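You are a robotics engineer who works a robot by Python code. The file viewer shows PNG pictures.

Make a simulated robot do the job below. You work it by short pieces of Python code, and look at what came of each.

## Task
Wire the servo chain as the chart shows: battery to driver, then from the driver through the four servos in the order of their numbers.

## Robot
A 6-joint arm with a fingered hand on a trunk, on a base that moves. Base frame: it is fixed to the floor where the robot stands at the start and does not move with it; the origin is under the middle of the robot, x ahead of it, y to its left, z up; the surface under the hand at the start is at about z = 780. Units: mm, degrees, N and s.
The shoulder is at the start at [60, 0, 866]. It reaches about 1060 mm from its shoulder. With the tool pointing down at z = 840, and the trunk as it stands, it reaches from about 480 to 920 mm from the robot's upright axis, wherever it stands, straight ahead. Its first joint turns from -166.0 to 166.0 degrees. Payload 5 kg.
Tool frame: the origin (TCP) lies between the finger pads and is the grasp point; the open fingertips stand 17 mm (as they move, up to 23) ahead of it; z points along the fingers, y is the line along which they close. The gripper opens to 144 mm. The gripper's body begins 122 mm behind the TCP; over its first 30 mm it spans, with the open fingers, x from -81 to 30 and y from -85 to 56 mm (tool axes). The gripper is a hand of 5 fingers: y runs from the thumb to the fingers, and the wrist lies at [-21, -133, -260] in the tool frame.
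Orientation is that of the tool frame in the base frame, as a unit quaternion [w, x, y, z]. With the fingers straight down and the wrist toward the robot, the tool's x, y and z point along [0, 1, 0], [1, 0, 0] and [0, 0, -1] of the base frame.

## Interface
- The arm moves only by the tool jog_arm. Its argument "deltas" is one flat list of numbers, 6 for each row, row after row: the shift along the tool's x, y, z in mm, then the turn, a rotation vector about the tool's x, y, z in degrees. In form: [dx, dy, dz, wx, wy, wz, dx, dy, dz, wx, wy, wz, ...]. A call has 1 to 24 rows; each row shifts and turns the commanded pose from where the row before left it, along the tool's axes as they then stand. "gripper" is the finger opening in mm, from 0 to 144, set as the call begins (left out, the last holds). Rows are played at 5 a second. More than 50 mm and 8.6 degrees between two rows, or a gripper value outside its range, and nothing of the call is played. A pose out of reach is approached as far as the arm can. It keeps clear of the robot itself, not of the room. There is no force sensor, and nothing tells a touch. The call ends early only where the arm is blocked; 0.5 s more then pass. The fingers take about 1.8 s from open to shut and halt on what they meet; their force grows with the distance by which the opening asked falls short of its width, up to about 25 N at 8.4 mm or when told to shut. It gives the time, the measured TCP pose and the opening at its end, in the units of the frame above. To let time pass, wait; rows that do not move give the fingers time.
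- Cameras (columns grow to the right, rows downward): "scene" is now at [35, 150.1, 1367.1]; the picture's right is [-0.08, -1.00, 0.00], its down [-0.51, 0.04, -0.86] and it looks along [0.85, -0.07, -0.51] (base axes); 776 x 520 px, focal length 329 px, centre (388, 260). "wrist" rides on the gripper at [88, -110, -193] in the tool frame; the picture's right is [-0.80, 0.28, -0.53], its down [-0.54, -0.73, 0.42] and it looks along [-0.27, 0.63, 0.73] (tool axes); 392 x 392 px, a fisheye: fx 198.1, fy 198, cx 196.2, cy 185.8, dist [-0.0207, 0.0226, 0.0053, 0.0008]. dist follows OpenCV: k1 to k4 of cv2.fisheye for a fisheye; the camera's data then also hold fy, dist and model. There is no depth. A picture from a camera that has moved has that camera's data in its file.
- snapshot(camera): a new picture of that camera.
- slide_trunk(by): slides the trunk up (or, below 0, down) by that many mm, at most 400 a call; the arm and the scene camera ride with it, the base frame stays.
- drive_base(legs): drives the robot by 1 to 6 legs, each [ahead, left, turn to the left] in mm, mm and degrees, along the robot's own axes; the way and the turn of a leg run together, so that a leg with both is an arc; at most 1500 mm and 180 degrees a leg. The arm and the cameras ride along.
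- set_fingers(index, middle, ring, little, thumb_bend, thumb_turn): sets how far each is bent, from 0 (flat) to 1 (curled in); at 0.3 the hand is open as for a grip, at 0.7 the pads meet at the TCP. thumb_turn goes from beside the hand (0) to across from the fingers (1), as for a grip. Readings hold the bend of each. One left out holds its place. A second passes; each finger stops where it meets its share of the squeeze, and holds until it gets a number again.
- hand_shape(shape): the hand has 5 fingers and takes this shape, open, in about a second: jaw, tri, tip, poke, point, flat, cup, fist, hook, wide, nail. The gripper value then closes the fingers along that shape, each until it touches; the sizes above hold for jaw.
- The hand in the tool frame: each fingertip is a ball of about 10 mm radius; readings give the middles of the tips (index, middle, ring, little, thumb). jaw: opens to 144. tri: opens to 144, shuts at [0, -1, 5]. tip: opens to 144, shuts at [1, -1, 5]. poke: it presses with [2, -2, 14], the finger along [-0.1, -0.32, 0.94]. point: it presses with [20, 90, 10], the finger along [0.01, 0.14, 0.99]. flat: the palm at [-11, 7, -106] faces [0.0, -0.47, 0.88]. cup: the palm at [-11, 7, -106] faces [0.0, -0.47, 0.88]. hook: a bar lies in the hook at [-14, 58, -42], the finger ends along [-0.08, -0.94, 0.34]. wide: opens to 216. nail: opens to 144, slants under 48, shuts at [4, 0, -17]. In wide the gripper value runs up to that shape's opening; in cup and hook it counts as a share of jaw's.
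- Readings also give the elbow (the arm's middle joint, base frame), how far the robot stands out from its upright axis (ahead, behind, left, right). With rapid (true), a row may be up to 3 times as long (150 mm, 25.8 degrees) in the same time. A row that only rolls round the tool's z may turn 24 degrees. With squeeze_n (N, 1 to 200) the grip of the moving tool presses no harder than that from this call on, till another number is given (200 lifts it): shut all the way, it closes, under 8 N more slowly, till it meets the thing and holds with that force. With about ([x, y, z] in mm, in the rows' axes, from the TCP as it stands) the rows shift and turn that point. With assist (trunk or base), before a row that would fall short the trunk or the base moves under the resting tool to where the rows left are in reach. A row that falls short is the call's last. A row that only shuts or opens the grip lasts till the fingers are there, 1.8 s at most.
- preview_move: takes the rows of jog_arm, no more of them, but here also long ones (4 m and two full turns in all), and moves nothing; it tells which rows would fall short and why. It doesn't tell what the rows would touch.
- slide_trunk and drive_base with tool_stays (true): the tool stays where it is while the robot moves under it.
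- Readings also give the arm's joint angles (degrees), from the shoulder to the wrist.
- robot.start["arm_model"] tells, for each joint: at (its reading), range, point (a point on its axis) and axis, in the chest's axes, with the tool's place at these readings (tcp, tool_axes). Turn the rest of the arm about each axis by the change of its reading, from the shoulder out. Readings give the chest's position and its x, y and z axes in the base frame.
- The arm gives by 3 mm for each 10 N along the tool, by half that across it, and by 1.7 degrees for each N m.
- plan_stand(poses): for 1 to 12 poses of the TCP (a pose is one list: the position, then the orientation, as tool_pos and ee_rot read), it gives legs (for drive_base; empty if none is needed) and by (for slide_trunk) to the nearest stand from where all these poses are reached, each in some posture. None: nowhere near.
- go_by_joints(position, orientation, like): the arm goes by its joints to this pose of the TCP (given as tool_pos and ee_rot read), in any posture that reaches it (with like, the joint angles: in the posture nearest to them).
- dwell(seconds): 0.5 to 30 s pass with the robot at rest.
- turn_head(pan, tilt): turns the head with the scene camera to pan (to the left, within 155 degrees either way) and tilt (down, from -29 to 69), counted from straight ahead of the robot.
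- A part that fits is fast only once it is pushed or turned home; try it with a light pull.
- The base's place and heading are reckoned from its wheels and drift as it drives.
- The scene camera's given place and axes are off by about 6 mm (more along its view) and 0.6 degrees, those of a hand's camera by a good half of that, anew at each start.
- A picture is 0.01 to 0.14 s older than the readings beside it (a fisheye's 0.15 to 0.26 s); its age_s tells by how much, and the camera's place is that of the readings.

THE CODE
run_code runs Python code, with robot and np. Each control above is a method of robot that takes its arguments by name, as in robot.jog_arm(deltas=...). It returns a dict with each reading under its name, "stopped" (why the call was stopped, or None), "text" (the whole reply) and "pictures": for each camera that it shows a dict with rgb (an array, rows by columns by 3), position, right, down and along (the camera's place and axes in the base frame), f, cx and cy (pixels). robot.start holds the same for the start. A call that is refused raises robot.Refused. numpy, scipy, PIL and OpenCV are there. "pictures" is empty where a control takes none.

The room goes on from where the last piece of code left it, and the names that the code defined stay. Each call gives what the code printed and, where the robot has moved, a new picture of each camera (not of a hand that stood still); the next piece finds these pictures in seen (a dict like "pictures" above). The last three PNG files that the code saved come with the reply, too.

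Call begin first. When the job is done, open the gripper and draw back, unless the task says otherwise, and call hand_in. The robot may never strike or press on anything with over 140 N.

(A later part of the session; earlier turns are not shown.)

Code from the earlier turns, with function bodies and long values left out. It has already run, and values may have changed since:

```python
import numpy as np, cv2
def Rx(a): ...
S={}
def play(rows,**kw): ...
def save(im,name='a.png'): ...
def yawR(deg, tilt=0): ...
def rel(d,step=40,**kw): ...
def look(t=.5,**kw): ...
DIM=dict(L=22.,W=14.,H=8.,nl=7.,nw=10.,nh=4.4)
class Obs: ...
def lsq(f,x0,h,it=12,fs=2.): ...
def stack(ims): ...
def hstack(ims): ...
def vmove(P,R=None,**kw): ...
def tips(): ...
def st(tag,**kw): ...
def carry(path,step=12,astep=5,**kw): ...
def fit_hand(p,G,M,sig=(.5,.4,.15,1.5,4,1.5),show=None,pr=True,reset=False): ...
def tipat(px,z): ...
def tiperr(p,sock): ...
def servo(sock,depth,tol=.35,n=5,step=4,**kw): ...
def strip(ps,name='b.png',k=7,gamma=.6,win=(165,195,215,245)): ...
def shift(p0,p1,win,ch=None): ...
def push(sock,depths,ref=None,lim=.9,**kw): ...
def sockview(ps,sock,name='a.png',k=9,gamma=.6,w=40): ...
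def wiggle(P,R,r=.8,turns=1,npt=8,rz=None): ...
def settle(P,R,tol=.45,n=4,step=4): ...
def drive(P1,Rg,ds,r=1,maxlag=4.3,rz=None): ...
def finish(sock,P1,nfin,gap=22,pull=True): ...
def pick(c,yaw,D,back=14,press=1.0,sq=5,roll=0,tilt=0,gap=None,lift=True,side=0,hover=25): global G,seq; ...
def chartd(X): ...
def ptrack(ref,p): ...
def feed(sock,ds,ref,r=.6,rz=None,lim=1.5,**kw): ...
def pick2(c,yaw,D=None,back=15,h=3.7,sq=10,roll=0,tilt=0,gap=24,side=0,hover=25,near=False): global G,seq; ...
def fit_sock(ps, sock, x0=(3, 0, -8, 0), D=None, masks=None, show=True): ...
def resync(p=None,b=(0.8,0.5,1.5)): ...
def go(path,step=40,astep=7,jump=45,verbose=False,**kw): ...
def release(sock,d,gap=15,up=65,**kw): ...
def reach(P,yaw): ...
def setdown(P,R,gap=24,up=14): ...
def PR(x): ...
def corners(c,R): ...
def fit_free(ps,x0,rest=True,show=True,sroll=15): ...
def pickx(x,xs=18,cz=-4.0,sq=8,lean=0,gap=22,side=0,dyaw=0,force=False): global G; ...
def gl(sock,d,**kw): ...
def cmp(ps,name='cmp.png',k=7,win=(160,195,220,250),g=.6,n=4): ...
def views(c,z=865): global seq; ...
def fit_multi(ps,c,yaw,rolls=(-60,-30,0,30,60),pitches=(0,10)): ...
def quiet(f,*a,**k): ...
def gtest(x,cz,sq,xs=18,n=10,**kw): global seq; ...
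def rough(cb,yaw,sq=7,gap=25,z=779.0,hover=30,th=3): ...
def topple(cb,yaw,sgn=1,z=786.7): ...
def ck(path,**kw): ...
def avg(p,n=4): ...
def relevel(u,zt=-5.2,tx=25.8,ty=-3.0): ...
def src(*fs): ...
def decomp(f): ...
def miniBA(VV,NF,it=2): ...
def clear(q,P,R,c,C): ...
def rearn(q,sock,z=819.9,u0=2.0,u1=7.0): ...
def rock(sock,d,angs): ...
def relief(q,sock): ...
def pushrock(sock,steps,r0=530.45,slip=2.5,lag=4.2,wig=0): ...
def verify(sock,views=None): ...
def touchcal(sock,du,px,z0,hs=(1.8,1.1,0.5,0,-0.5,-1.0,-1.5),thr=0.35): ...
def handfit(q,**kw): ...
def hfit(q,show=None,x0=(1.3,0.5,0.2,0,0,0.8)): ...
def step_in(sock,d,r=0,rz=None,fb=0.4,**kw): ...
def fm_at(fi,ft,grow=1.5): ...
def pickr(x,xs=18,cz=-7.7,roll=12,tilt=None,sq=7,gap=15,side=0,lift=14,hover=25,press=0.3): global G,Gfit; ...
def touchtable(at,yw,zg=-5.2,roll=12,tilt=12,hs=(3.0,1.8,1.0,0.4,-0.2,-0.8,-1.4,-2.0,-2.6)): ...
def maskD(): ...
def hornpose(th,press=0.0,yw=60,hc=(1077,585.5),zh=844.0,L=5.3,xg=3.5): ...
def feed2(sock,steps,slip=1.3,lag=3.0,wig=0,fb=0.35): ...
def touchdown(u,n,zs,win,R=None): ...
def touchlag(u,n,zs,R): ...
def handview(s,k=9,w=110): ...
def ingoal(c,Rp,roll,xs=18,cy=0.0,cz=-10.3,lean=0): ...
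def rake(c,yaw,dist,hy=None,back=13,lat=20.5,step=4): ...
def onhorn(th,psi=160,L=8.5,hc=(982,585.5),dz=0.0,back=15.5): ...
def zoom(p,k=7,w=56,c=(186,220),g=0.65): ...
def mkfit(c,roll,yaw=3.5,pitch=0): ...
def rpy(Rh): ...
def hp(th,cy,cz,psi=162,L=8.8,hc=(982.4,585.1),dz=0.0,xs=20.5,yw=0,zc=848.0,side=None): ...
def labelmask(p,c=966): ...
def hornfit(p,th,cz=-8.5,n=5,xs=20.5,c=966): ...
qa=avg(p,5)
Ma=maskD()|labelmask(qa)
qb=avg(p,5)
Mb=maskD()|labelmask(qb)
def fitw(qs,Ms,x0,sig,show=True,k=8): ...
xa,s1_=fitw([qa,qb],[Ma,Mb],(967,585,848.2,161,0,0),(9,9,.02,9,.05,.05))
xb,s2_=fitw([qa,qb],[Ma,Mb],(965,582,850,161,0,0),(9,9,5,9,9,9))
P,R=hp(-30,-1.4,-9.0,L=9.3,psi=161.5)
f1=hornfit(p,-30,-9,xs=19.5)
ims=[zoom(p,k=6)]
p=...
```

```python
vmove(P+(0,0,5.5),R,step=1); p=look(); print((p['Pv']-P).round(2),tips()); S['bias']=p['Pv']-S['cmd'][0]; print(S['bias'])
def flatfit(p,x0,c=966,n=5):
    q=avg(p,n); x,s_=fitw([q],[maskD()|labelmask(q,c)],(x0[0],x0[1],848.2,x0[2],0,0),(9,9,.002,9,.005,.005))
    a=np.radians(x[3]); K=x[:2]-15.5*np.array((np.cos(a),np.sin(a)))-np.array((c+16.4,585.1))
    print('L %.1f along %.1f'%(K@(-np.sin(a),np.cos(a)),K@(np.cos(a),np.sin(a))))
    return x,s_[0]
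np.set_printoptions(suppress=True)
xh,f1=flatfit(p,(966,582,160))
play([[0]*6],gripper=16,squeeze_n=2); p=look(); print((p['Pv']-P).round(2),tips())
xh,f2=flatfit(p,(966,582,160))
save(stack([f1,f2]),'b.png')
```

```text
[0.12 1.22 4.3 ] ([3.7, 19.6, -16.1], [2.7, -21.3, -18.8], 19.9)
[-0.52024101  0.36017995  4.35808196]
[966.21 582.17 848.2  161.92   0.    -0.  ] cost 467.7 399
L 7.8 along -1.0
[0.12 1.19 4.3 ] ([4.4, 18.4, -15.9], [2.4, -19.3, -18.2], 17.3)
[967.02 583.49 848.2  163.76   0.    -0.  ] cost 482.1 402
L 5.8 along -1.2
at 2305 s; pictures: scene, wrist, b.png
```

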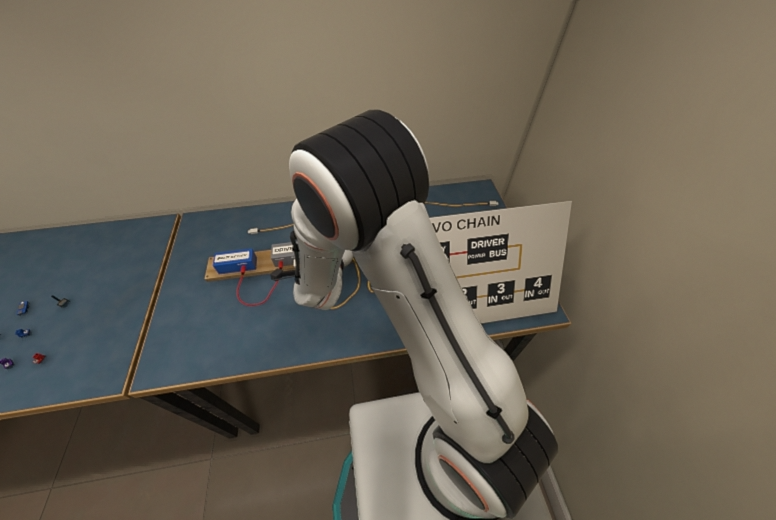

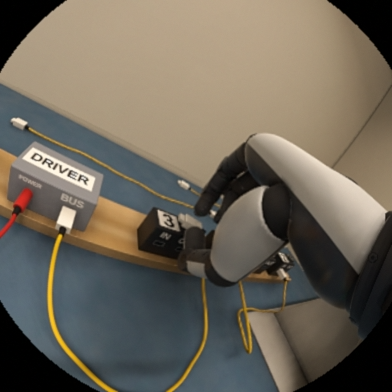

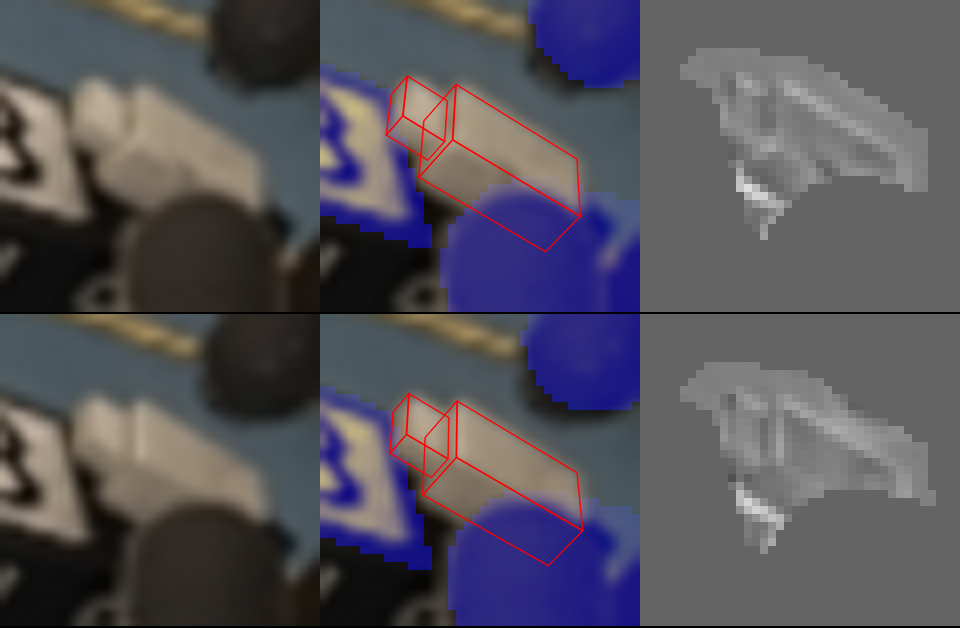

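```python
play([[0]*6],gripper=19.5,squeeze_n=2); p=look(); print(tips())
xh,f1=flatfit(p,(966,582,160)); ims=[zoom(p,k=6)]
for L_,dz in ((8.0,3.0),(8.3,1.2),(10.2,0.2),(10.2,0.0)):
    P,R=hp(-28,-1.4,-8.4,L=L_,psi=163,dz=dz); vmove(P,R,step=1.2,astep=1.5); p=look(); e=p['Pv']-P; print(L_,dz,e.round(2),tips())
    S['bias']=S['bias']+0.5*np.clip(e,-0.8,0.8)
print(S['bias']); xh,f2=flatfit(p,(966,582,160)); ims.append(zoom(p,k=6))
play([[0]*6],gripper=0,squeeze_n=2.5); p=look(); print((p['Pv']-P).round(2),tips()); ims.append(zoom(avg(p,3),k=6))
play([[0]*6],gripper=0,squeeze_n=6); p=look(); print((p['Pv']-P).round(2),tips()); ims.append(zoom(avg(p,3),k=6))
f3=hornfit(p,-28,-8.4,xs=19.5)
save(stack([hstack(ims),f3]),'b.png')
```

```text
([3.3, 21.0, -16.3], [3.0, -20.4, -17.6], 18.7)
[967.01 583.42 848.2  163.83   0.    -0.  ] cost 515.2 415
L 5.9 along -1.2
!! off [-0.8  1.3  5.9] None
8.0 3.0 [-0.25  0.18  0.54] ([3.3, 21.0, -16.3], [3.0, -20.4, -17.6], 18.7)
8.3 1.2 [ 0.67 -0.31  0.28] ([3.3, 21.0, -16.3], [3.0, -20.4, -17.6], 18.7)
10.2 0.2 [-0.16  0.51 -0.01] ([3.3, 21.0, -16.3], [3.0, -20.4, -17.6], 19.2)
10.2 0.0 [-0.11  0.56  0.08] ([3.3, 21.0, -16.3], [3.0, -20.4, -17.6], 19.4)
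[-0.44708327  0.82977772  4.80358901]
[966.86 583.02 848.2  164.31   0.    -0.  ] cost 800.5 469
L 6.2 along -1.1
[ 0.01  0.97 -0.04] ([5.0, 15.0, -15.8], [2.9, -18.4, -18.0], 11.7)
[-0.01  0.75  0.12] ([5.2, 15.8, -15.8], [3.8, -16.4, -17.6], 10.3)
  hand [ 21.56  -2.71 -12.3 ] [-25.1  -1.7  -0.4] world [962.7 577.7 850.9] ypr [162.1  -0.5  -3.5] px [179.9 213.8]
at 2313 s; pictures: scene, wrist, b.png
```

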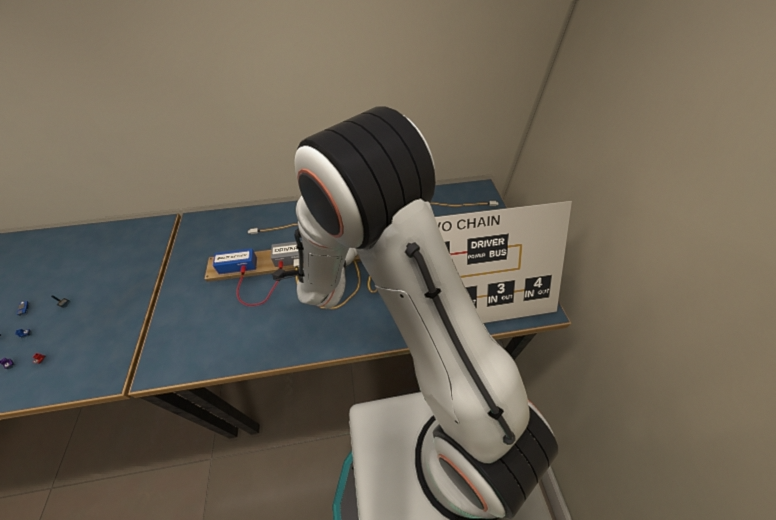

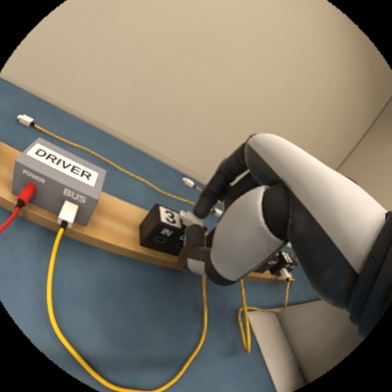

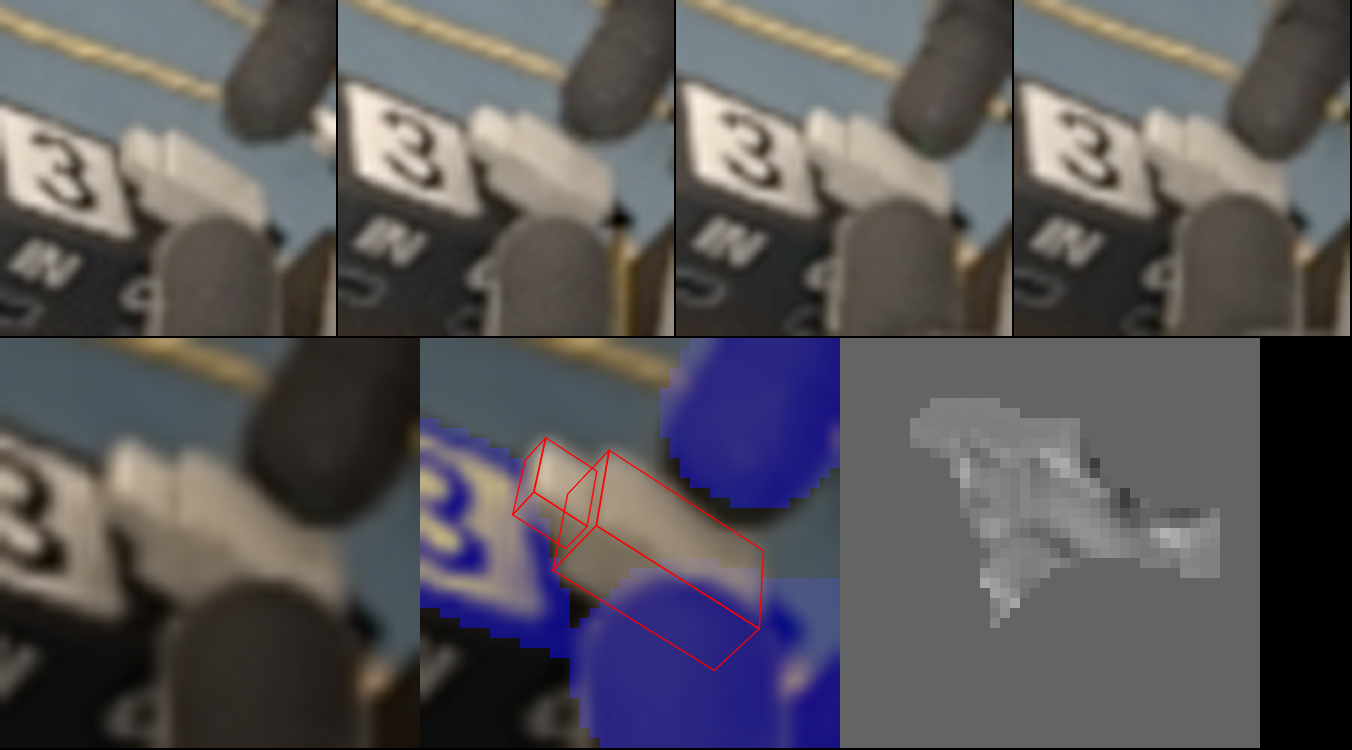

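```python
xh,f0=flatfit(p,(965,580,162)); c_,Rp_=PR(xh)
Ch=p['Rv'].T@(c_-p['Pv']); Rh=p['Rv'].T@Rp_; print('in hand',Ch.round(2),rpy(Rh).round(1))
q0=avg(p,5); ims=[zoom(q0,k=7)]
play([[0]*6],gripper=0,squeeze_n=8)
rel((0,0,3),step=1.5); p=look(); print((p['Pv']-P).round(2),tips()); ims.append(zoom(avg(p,5),k=7))
f3=hornfit(p,-28,-8.4,xs=19.5)
save(stack([hstack(ims),f0,f3]),'b.png')
```

```text
[965.61 581.78 848.2  162.11   0.    -0.  ] cost 488.4 333
L 8.3 along -0.5
in hand [19.92  0.17 -7.66] [-28.5  -1.6   0.1]
[0.72 0.62 1.73] ([4.2, 13.6, -16.2], [2.9, -16.5, -17.7], 9.2)
  hand [ 21.22  -2.9  -11.06] [-23.6  -0.5  -0.8] world [963.9 577.9 851.3] ypr [163.2  -0.8  -4.9] px [179.6 214.5]
at 2314 s; pictures: scene, wrist, b.png
```

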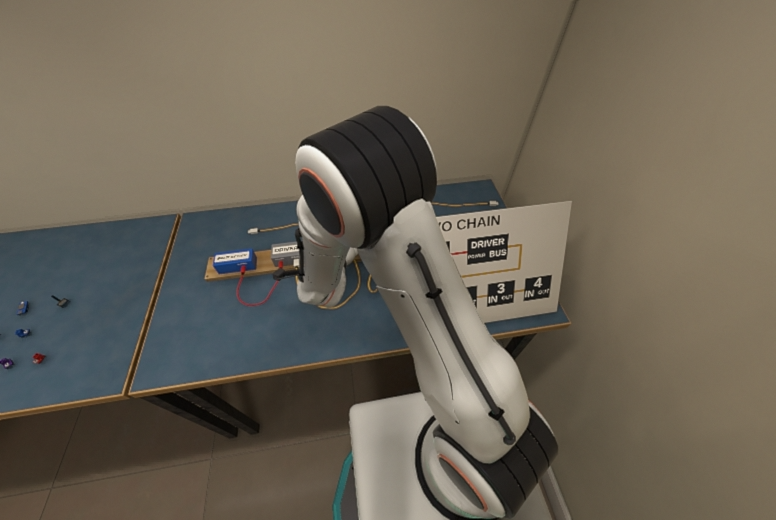

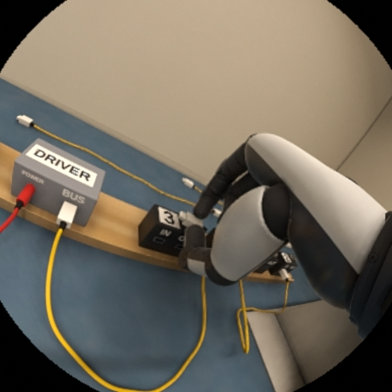

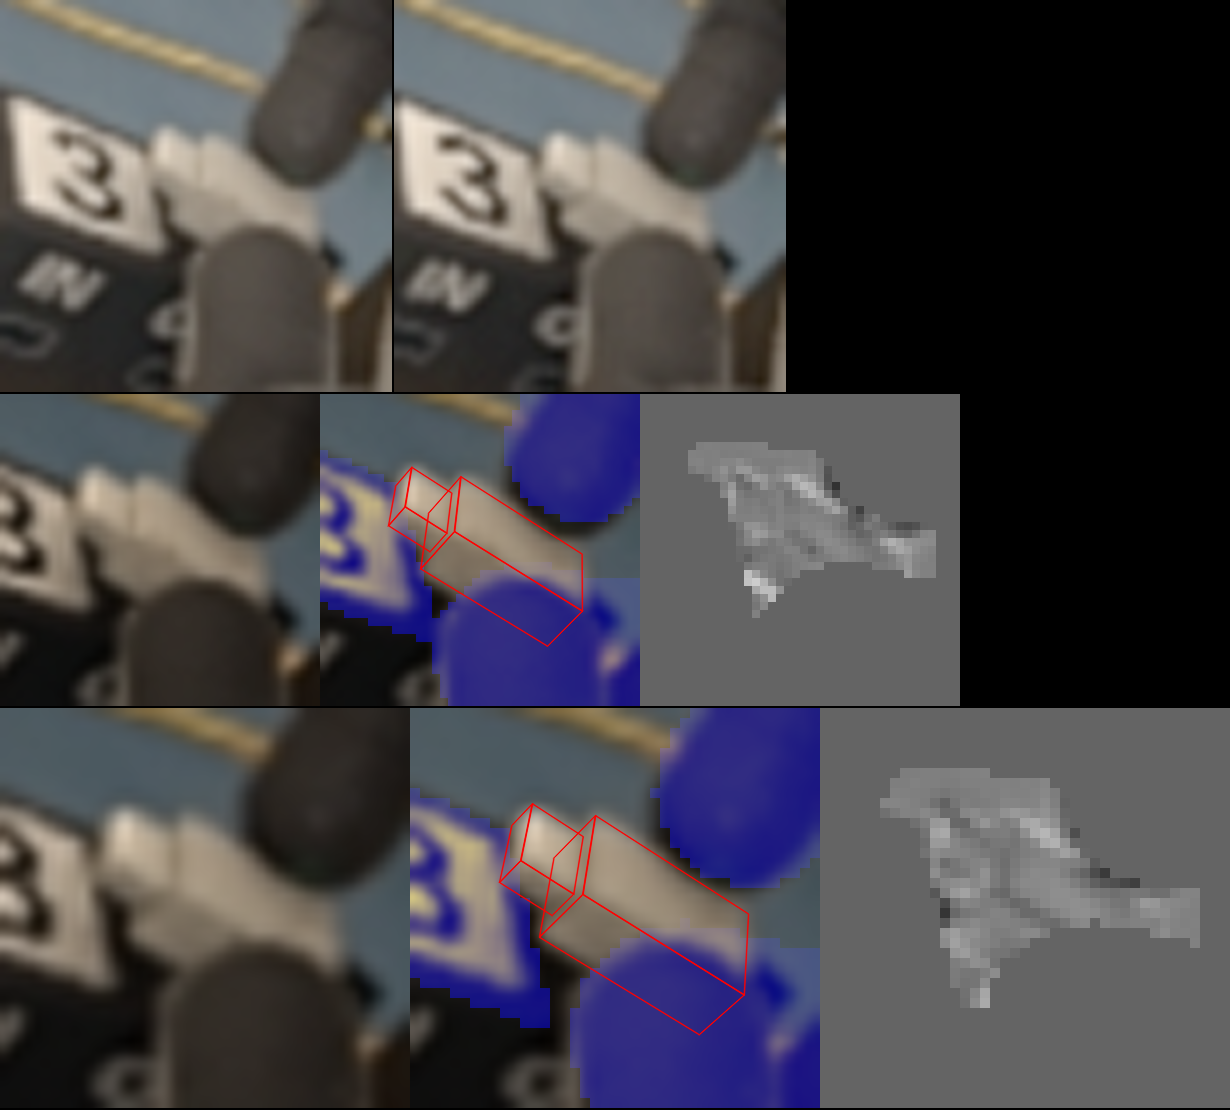

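```python
rel((0,0,2.5),step=1.5); ims=[]
for sq in (8,14,20,8):
    play([[0]*6],gripper=0,squeeze_n=sq); p=look(); print(sq,(p['Pv']-P).round(2),tips()); ims.append(zoom(avg(p,3),k=6)); f3=hornfit(p,-28,-8.4,xs=19.5,n=3)
save(hstack(ims),'b.png')
```

```text
8 [0.09 0.37 4.08] ([4.2, 13.6, -16.2], [2.9, -16.5, -17.7], 9.2)
  hand [ 20.81  -2.62 -10.57] [-22.8  -0.   -1.7] world [963.8 578.  853.4] ypr [163.9  -1.6  -5.6] px [179.9 214.6]
14 [0.09 0.4  4.07] ([4.2, 13.6, -16.2], [2.9, -16.5, -17.7], 9.2)
  hand [ 21.19  -3.05 -11.27] [-23.1  -0.6  -0.9] world [963.2 577.4 853.8] ypr [163.3  -0.9  -5.3] px [179.7 214.5]
20 [0.08 0.36 4.09] ([4.2, 15.4, -16.0], [2.9, -16.5, -17.7], 9.7)
  hand [ 20.94  -1.87 -10.05] [-24.3  -1.   -0.3] world [963.9 578.9 853.3] ypr [162.8  -0.4  -4.2] px [179.7 214.1]
8 [0.08 0.34 4.08] ([4.2, 15.4, -16.0], [2.9, -16.5, -17.7], 9.7)
  hand [ 20.95  -1.91 -10.1 ] [-24.1  -1.3  -0.1] world [963.9 578.8 853.3] ypr [162.5  -0.2  -4.3] px [179.7 214.1]
at 2319 s; pictures: scene, wrist, b.png
```

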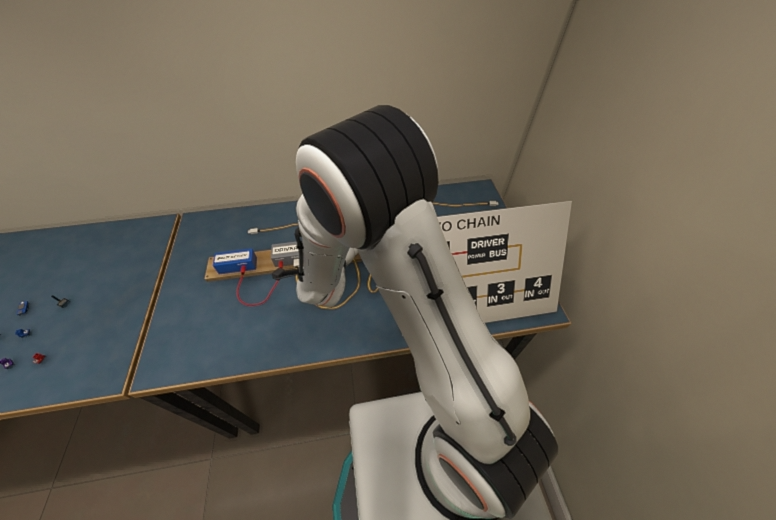

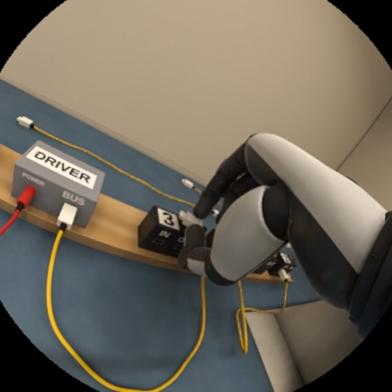

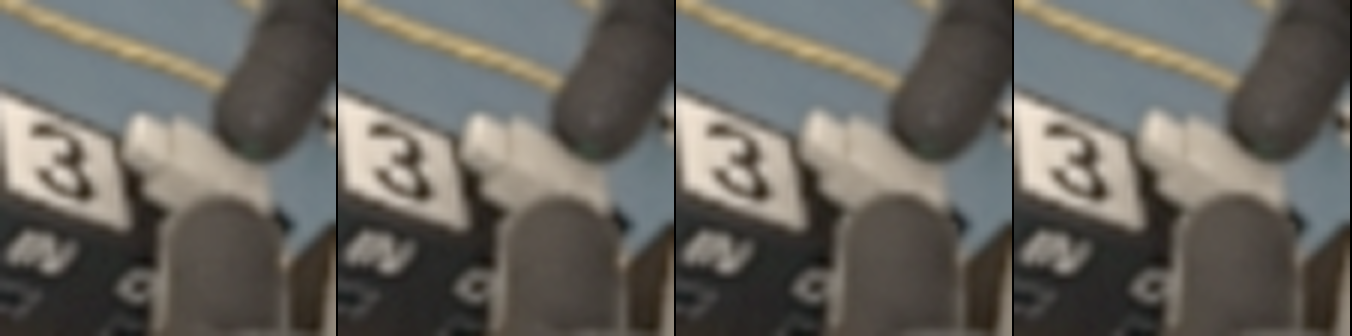

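```python
rel((0,0,10),step=4)
print(carry([((987,535,862),yawR(150)@Rx(-27)),((1000,480,835),yawR(125)@Rx(-27))],step=10))
p=st('fit'); S['bias']=p['Pv']-S['cmd'][0]; q=avg(p,6); SH=[]
for sig in ((1,1,.05,1,3,2),(1,1,.05,10,8,5)):
    Gfit=mkfit((20.0,-0.1,-7.45),-27.5,yaw=-1.2,pitch=0.3)
    c_,R_=fit_hand(q,Gfit,Gfit['M'],sig=sig,show=SH); print(c_.round(2),rpy(R_).round(1),'T at z=-7.45',tipat(Gfit['px'],-7.45).round(2))
save(stack(SH),'f.png')
```

```text
True
fit [999.64 480.16 834.55] [0.18 0.08 0.59] ([4.0, 13.6, -16.4], [2.9, -16.5, -17.7], 9.5)
  hand [-0.65 -2.34  0.01 -4.96  4.75  2.53] tip [26.21  0.39 -5.02] px [179.53 214.74] [184.9  217.41] rms 7.6 con 52
[19.24  0.81 -5.52] [-22.7   1.6   5. ] T at z=-7.45 [27.   -1.02 -7.45]
  hand [-0.63 -2.29  0.02 -5.53  4.31  2.92] tip [26.24  0.29 -5.26] px [179.58 214.74] [184.93 217.41] rms 7.6 con 52
[19.26  0.73 -5.69] [-22.1   2.    4.6] T at z=-7.45 [26.95 -0.98 -7.45]
at 2324 s; pictures: scene, wrist, f.png
```

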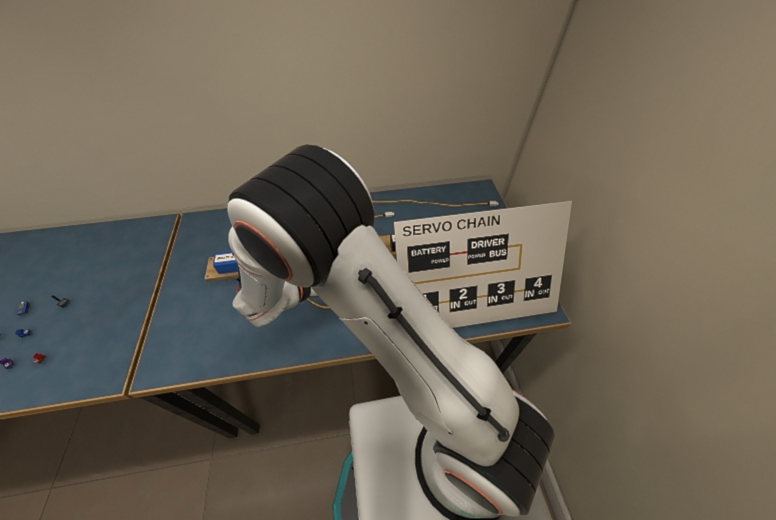

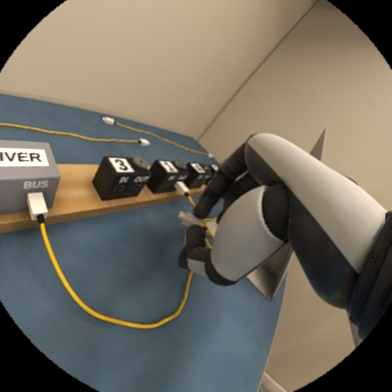

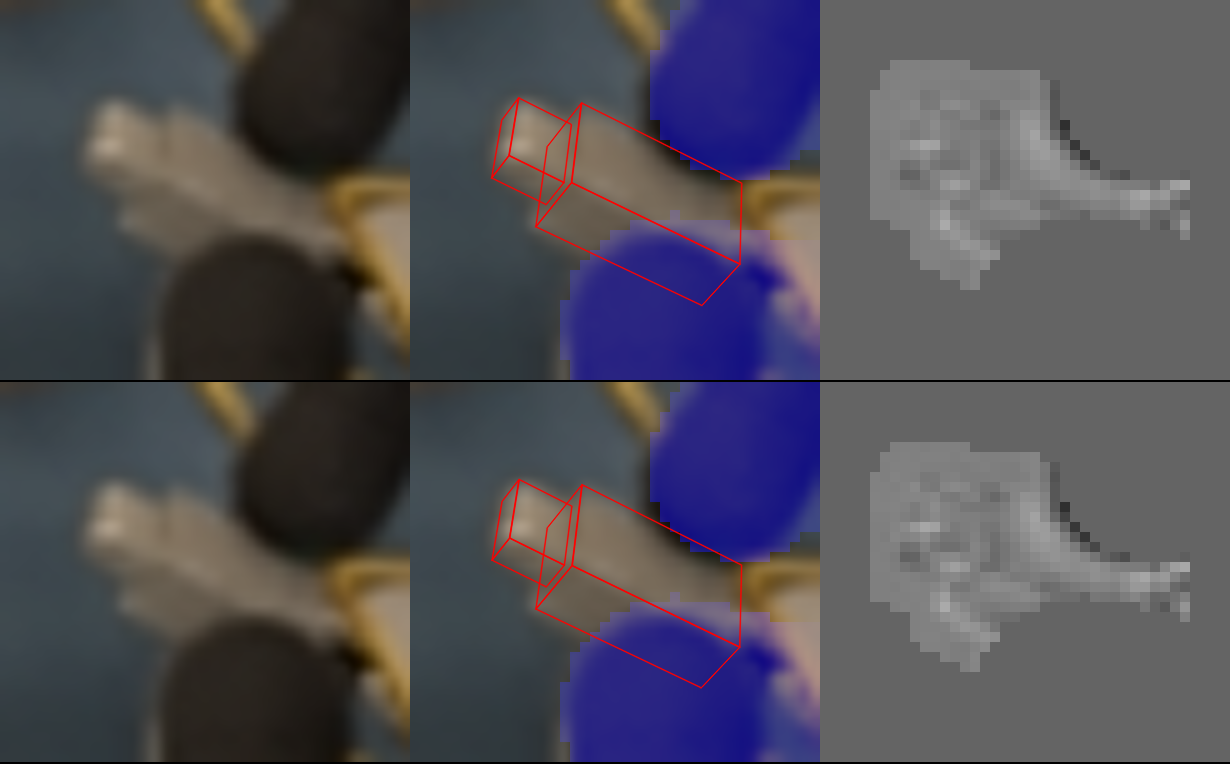

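```python
SH=[]
for Pq,Rq in (((965,485,830),yawR(150)@Rx(-12)),((940,480,825),yawR(155)@Rx(0))):
    print(carry([(Pq,Rq)],step=10))
    p=st('fit'); S['bias']=p['Pv']-S['cmd'][0]; q=avg(p,6)
    for sig in ((1,1,.05,1,1,1),(1,1,.05,10,8,5)):
        Gfit=mkfit((20.0,-0.1,-7.45),-27.5,yaw=-1.2,pitch=0.3)
        c_,R_=fit_hand(q,Gfit,Gfit['M'],sig=sig,show=SH); print(c_.round(2),rpy(R_).round(1),'T at z=-7.45',tipat(Gfit['px'],-7.45).round(2))
save(stack(SH[1::2]),'f.png')
```

```text
True
fit [966.03 483.66 829.13] [ 0.35 -0.18  0.67] ([5.5, 14.2, -15.7], [3.8, -14.4, -18.3], 6.7)
  hand [ 1.96  2.27 -0.02  4.84  0.76 -2.1 ] tip [28.97 -1.41 -7.69] px [178.05 214.07] [183.25 217.35] rms 6.4 con 103
[21.98 -1.7  -8.  ] [-32.3  -3.4   0.9] T at z=-7.45 [28.89 -1.28 -7.45]
  hand [ 1.96  2.05 -0.01  6.13  2.88 -4.64] tip [28.86 -0.79 -6.37] px [177.79 214.03] [183.05 217.28] rms 6.2 con 103
[21.9  -1.21 -7.06] [-33.5  -6.    2.8] T at z=-7.45 [29.2  -1.41 -7.45]
True
fit [940.84 482.39 826.27] [0.41 0.16 0.83] ([5.5, 14.2, -15.7], [3.8, -14.4, -18.3], 6.8)
  hand [ 1.98  2.05 -0.01  6.54  0.9  -1.95] tip [28.99 -1.3  -7.57] px [178.02 214.01] [183.23 217.27] rms 6.0 con 97
[22.   -1.56 -7.88] [-34.   -3.2   1. ] T at z=-7.45 [28.95 -1.24 -7.45]
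  hand [ 1.92  1.9  -0.    7.57  2.2  -3.38] tip [28.87 -0.96 -6.77] px [177.89 214.03] [183.14 217.26] rms 5.9 con 98
[21.9  -1.28 -7.31] [-35.   -4.7   2.1] T at z=-7.45 [29.09 -1.35 -7.45]
at 2328 s; pictures: scene, wrist, f.png
```

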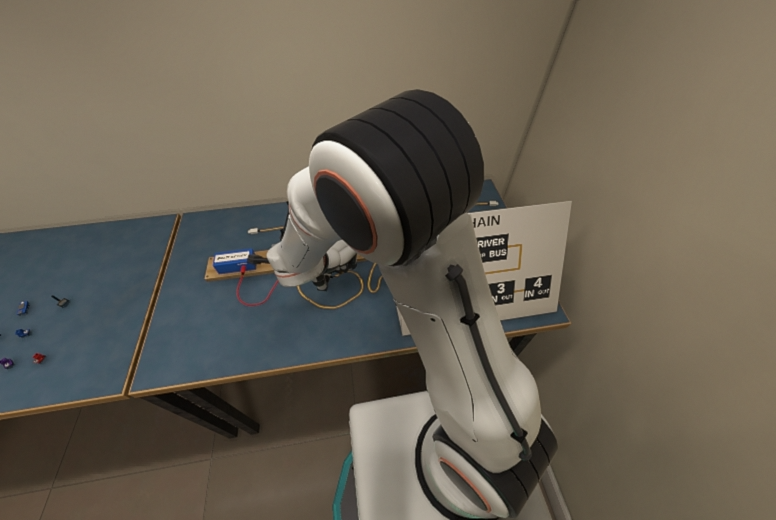

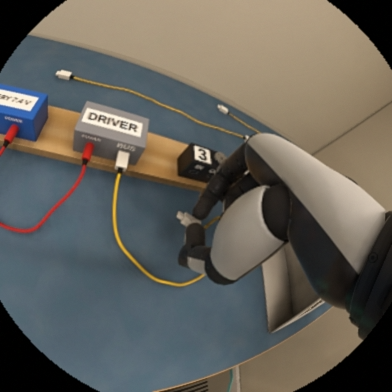

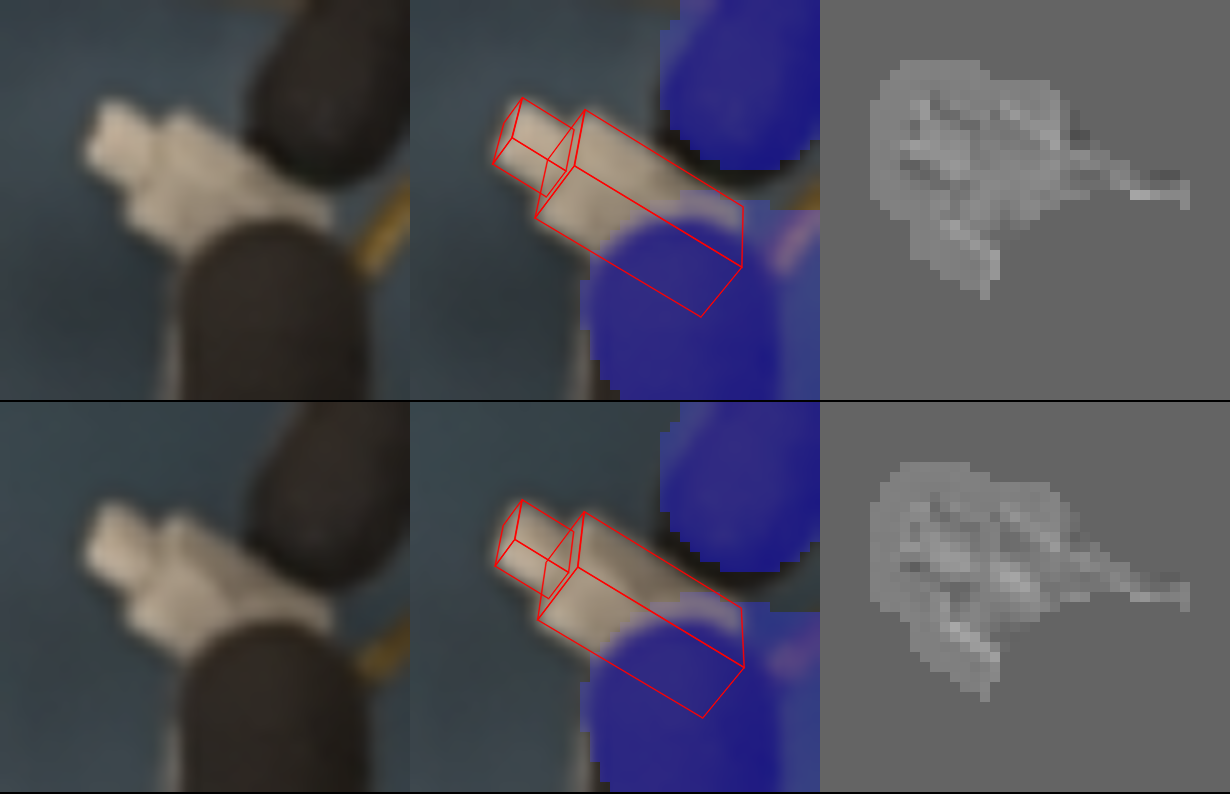

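```python
S['th']=3.5
P,R=hp(-26,-1.5,-7.5,L=8.0,psi=165,xs=22,dz=1.7)
print(carry([((950,500,860),yawR(158)@Rx(-10)),(P+(0,0,16),R)],step=10))
p=st('hov'); S['bias']=p['Pv']-S['cmd'][0]; ims=[zoom(p,k=6)]
p=settle(P+(0,0,4),R,tol=0.4,n=3,step=2); print(S['bias']); f0=hornfit(p,-35,-7.5,xs=22)
for dz in (2,0.8,0):
    vmove(P+(0,0,dz),R,step=1); p=look(); print(dz,(p['Pv']-P).round(2),tips()); 
ims.append(zoom(p,k=6)); f1=hornfit(p,-35,-7.5,xs=22)
save(stack([hstack(ims),f1]),'b.png')
```

```text
True
hov [986.82 579.61 859.86] [0.43 0.01 0.71] ([5.5, 14.2, -15.7], [3.8, -14.4, -18.3], 6.8)
[-0.07726953  0.95029841  4.57467116]
  hand [21.16 -1.24 -6.21] [-31.9  -2.3   0.5] world [966.3 581.6 852.2] ypr [163.4   0.6   5.7] px [178.1 214.6]
!! off [-0.8  1.5  5.9] None
2 [-0.13  0.21  2.75] ([4.1, 12.9, -15.4], [3.8, -14.4, -18.3], 7.4)
!! off [-0.7  1.3  6.6] None
0.8 [-0.08  0.07  2.31] ([4.1, 12.9, -15.4], [3.8, -14.4, -18.3], 7.7)
!! off [-0.8  1.3  7.4] None
0 [-0.07 -0.01  2.21] ([4.1, 12.9, -15.4], [3.8, -14.4, -18.3], 7.7)
  hand [20.82 -0.27 -5.92] [-27.9  -3.   -1.2] world [966.9 582.5 851.1] ypr [162.6  -1.4   1.4] px [178.6 214. ]
at 2339 s; pictures: scene, wrist, b.png
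```

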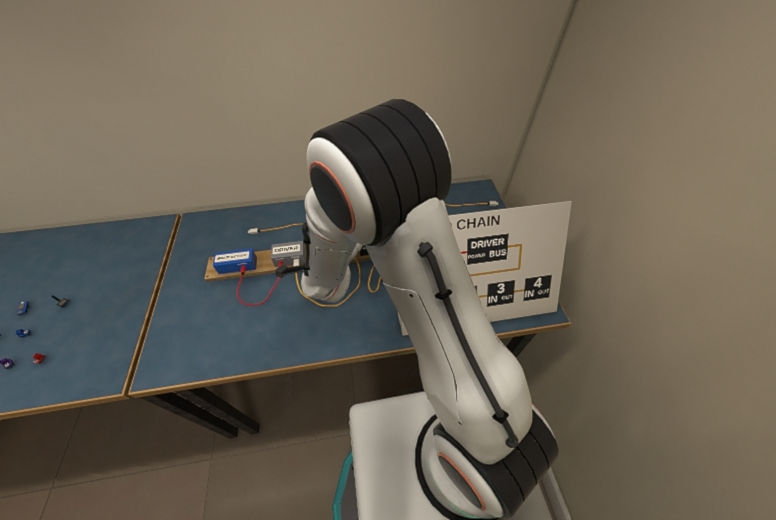

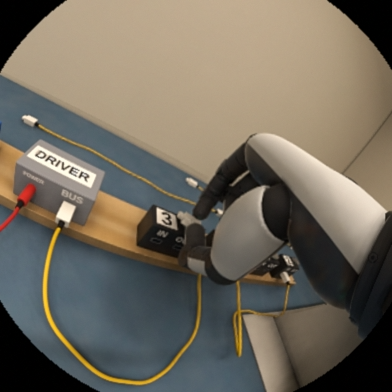

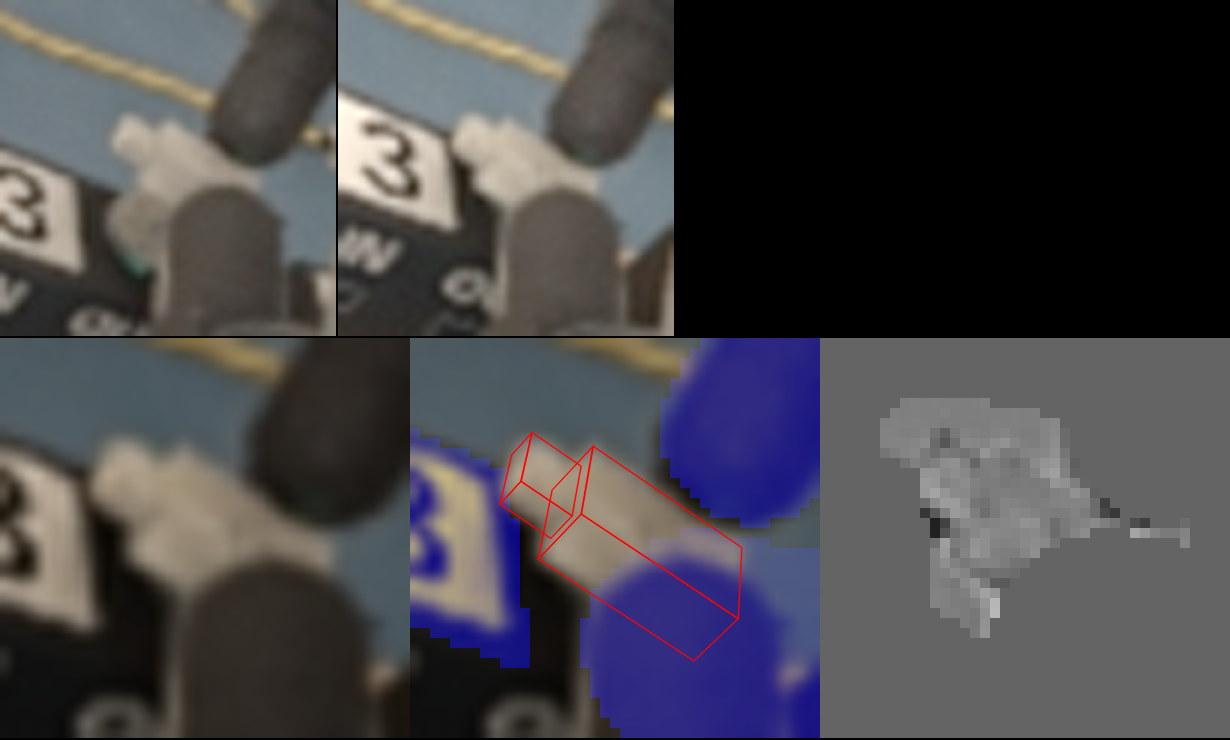

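```python
vmove(P+(0,0,1.6),R,step=1); p=look(); print((p['Pv']-P).round(2),tips())
play([[0]*6],gripper=20,squeeze_n=3); p=look(); print((p['Pv']-P).round(2),tips()); ims=[zoom(p,k=6)]
S['bias']=np.array((-0.2,0.9,4.6))
xh,f1=flatfit(p,(966,582,163)); f2=hornfit(p,-26,-5,xs=21)
save(stack([f1,f2]),'b.png')
```

```text
[-0.08  0.32  2.4 ] ([4.1, 12.9, -15.4], [3.8, -14.4, -18.3], 7.7)
[-0.06  0.39  1.53] ([4.8, 20.8, -16.4], [3.1, -21.2, -18.6], 21.1)
[968.3  584.06 848.2  160.34   0.    -0.  ] cost 537.4 444
L 5.7 along -2.6
  hand [21.75 -3.26 -9.04] [-21.4  -3.7  -0.9] world [965.  579.2 851.8] ypr [162.   -1.3  -4.9] px [178.3 214.8]
at 2342 s; pictures: scene, wrist, b.png
```

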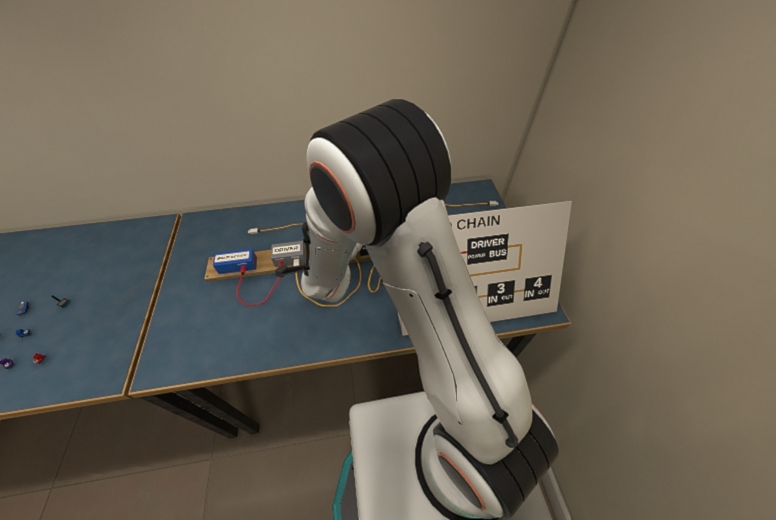

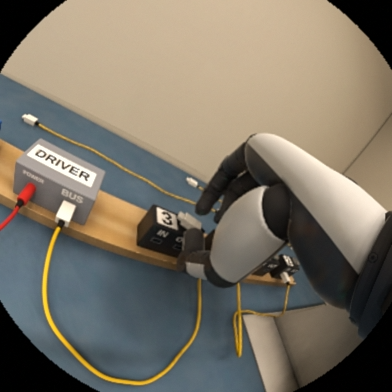

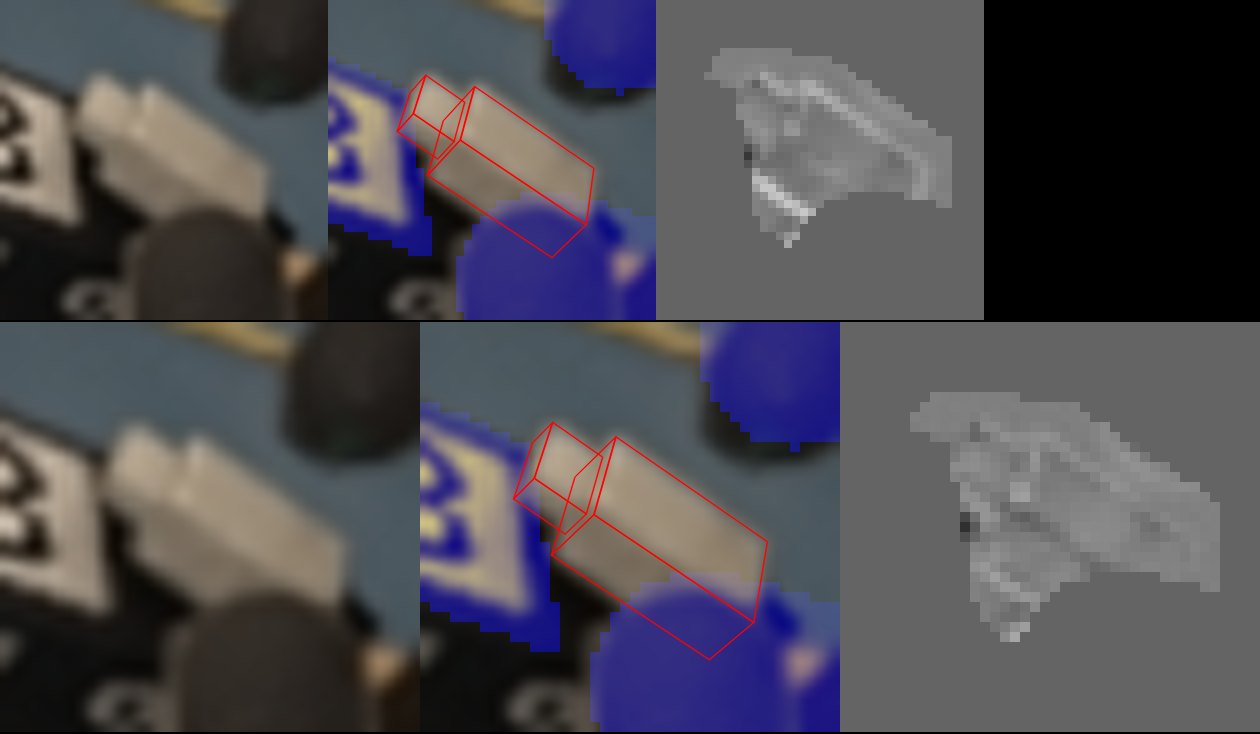

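```python
ZC=849.2
def flatfit(p,x0,c=966,n=5):
    q=avg(p,n); x,s_=fitw([q],[maskD()|labelmask(q,c)],(x0[0],x0[1],ZC,x0[2],0,0),(9,9,.002,9,.005,.005))
    a=np.radians(x[3]); K=x[:2]-15.5*np.array((np.cos(a),np.sin(a)))-np.array((c+16.4,585.1))
    c_,Rp_=PR(x); Ch=p['Rv'].T@(c_-p['Pv']); Rh=p['Rv'].T@Rp_
    print('L %.1f along %.1f'%(K@(-np.sin(a),np.cos(a)),K@(np.cos(a),np.sin(a))),'in hand',Ch.round(2),rpy(Rh).round(1))
    return x,s_[0],Ch,Rh
P2,R2=hp(-26,-1.8,-11.3,L=9.8,psi=169,xs=21.5,zc=ZC)
print(ck([(P2-S['bias'],R2)]))
for L_,dz,g in ((8.5,3.5,20),(9.3,2.0,18),(9.8,0.8,18),(9.8,0.0,18)):
    P,R=hp(-26,-1.8,-11.3,L=L_,psi=169,xs=21.5,zc=ZC,dz=dz); vmove(P,R,step=1.2,astep=1.5,gripper=g); p=look(); e=p['Pv']-P; print(L_,dz,e.round(2),tips())
    S['bias']=S['bias']+0.5*np.clip(e,-0.8,0.8)*(1,1,0.5)
print(S['bias']); xh,f1,_,_=flatfit(p,(966,582,163)); save(f1,'b.png')
```

```text
(True, ['[988. 580. 835.] q [ -28.   32.  129. -147.   57.  149.] err 0.0 jump 7', "  {'table': (85, 'palm'), 'board': (22, 'knuckles'), 'wall': (243, 'knuckles'), 'rwall': (328, 'upper'), 'chart': (70, 'palm')} True"])
8.5 3.5 [ 0.14  0.15 -0.19] ([4.8, 20.8, -16.4], [3.1, -21.2, -18.6], 21.1)
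9.3 2.0 [ 0.12  0.21 -0.3 ] ([4.0, 20.6, -15.7], [2.9, -19.8, -18.0], 18.6)
9.8 0.8 [ 0.17  0.35 -0.11] ([4.0, 20.6, -15.7], [2.9, -19.8, -18.0], 18.6)
9.8 0.0 [-0.82 -0.09  0.26] ([4.0, 20.6, -15.7], [2.9, -19.8, -18.0], 18.3)
[-0.380476    1.20806104  4.51472585]
[967.26 582.79 849.2  161.62   0.    -0.  ] cost 693.9 467
L 7.0 along -1.9 in hand [19.7   2.65 -8.72] [-26.1  -8.    0.3]
at 2347 s; pictures: scene, wrist, b.png
```

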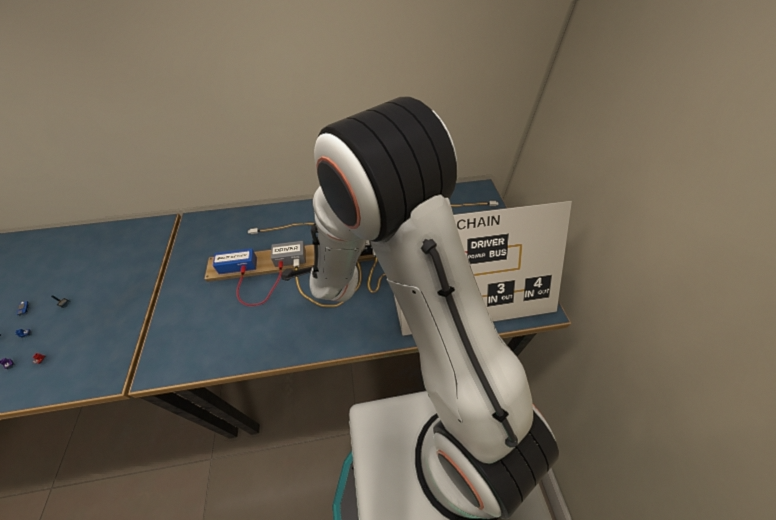

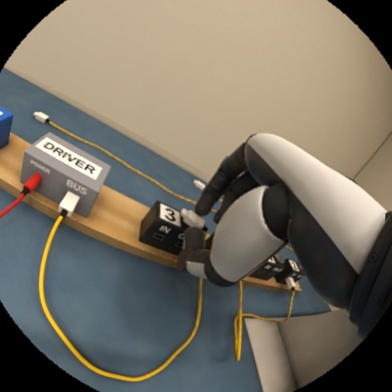

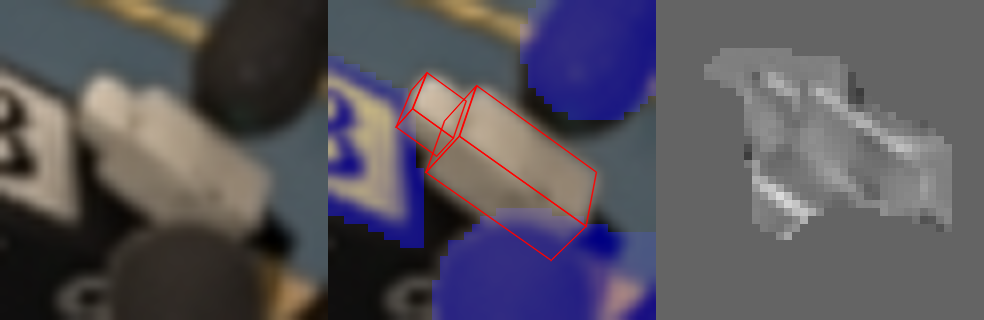

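```python
ims=[]
for sq in (2.5,5,8):
    play([[0]*6],gripper=0,squeeze_n=sq); p=look(); print(sq,(p['Pv']-P).round(2),tips()); ims.append(zoom(avg(p,3),k=6))
    xh,f1,Ch,Rh=flatfit(p,(965,580,166),n=3)
f2=hornfit(p,-26,-11,xs=20)
save(stack([hstack(ims),f1]),'b.png')
```

```text
2.5 [-0.88 -0.02 -0.07] ([4.9, 16.3, -15.9], [2.9, -17.6, -17.3], 13.1)
[966.75 580.16 849.2  165.18   0.    -0.  ] cost 417.8 369
L 8.8 along -1.6 in hand [ 19.65   0.34 -10.24] [-26.1  -4.4   0.3]
5 [-0.79 -0.05  0.04] ([4.9, 16.3, -15.9], [3.5, -16.3, -18.4], 11.7)
[966.44 580.45 849.2  164.72   0.    -0.  ] cost 387.2 346
L 8.7 along -1.3 in hand [ 20.1    0.51 -10.02] [-26.1  -4.9   0.3]
8 [-0.78  0.01  0.04] ([5.2, 13.9, -16.2], [2.5, -15.9, -18.8], 11.4)
[966.29 579.99 849.2  164.18   0.    -0.  ] cost 318.5 326
L 9.3 along -1.4 in hand [ 20.17   0.02 -10.27] [-26.1  -5.4   0.3]
  hand [ 20.52  -0.78 -11.84] [-22.2  -3.3  -1.2] world [965.7 578.7 850.3] ypr [166.4  -1.7  -3.9] px [181.2 212.8]
at 2351 s; pictures: scene, wrist, b.png
```

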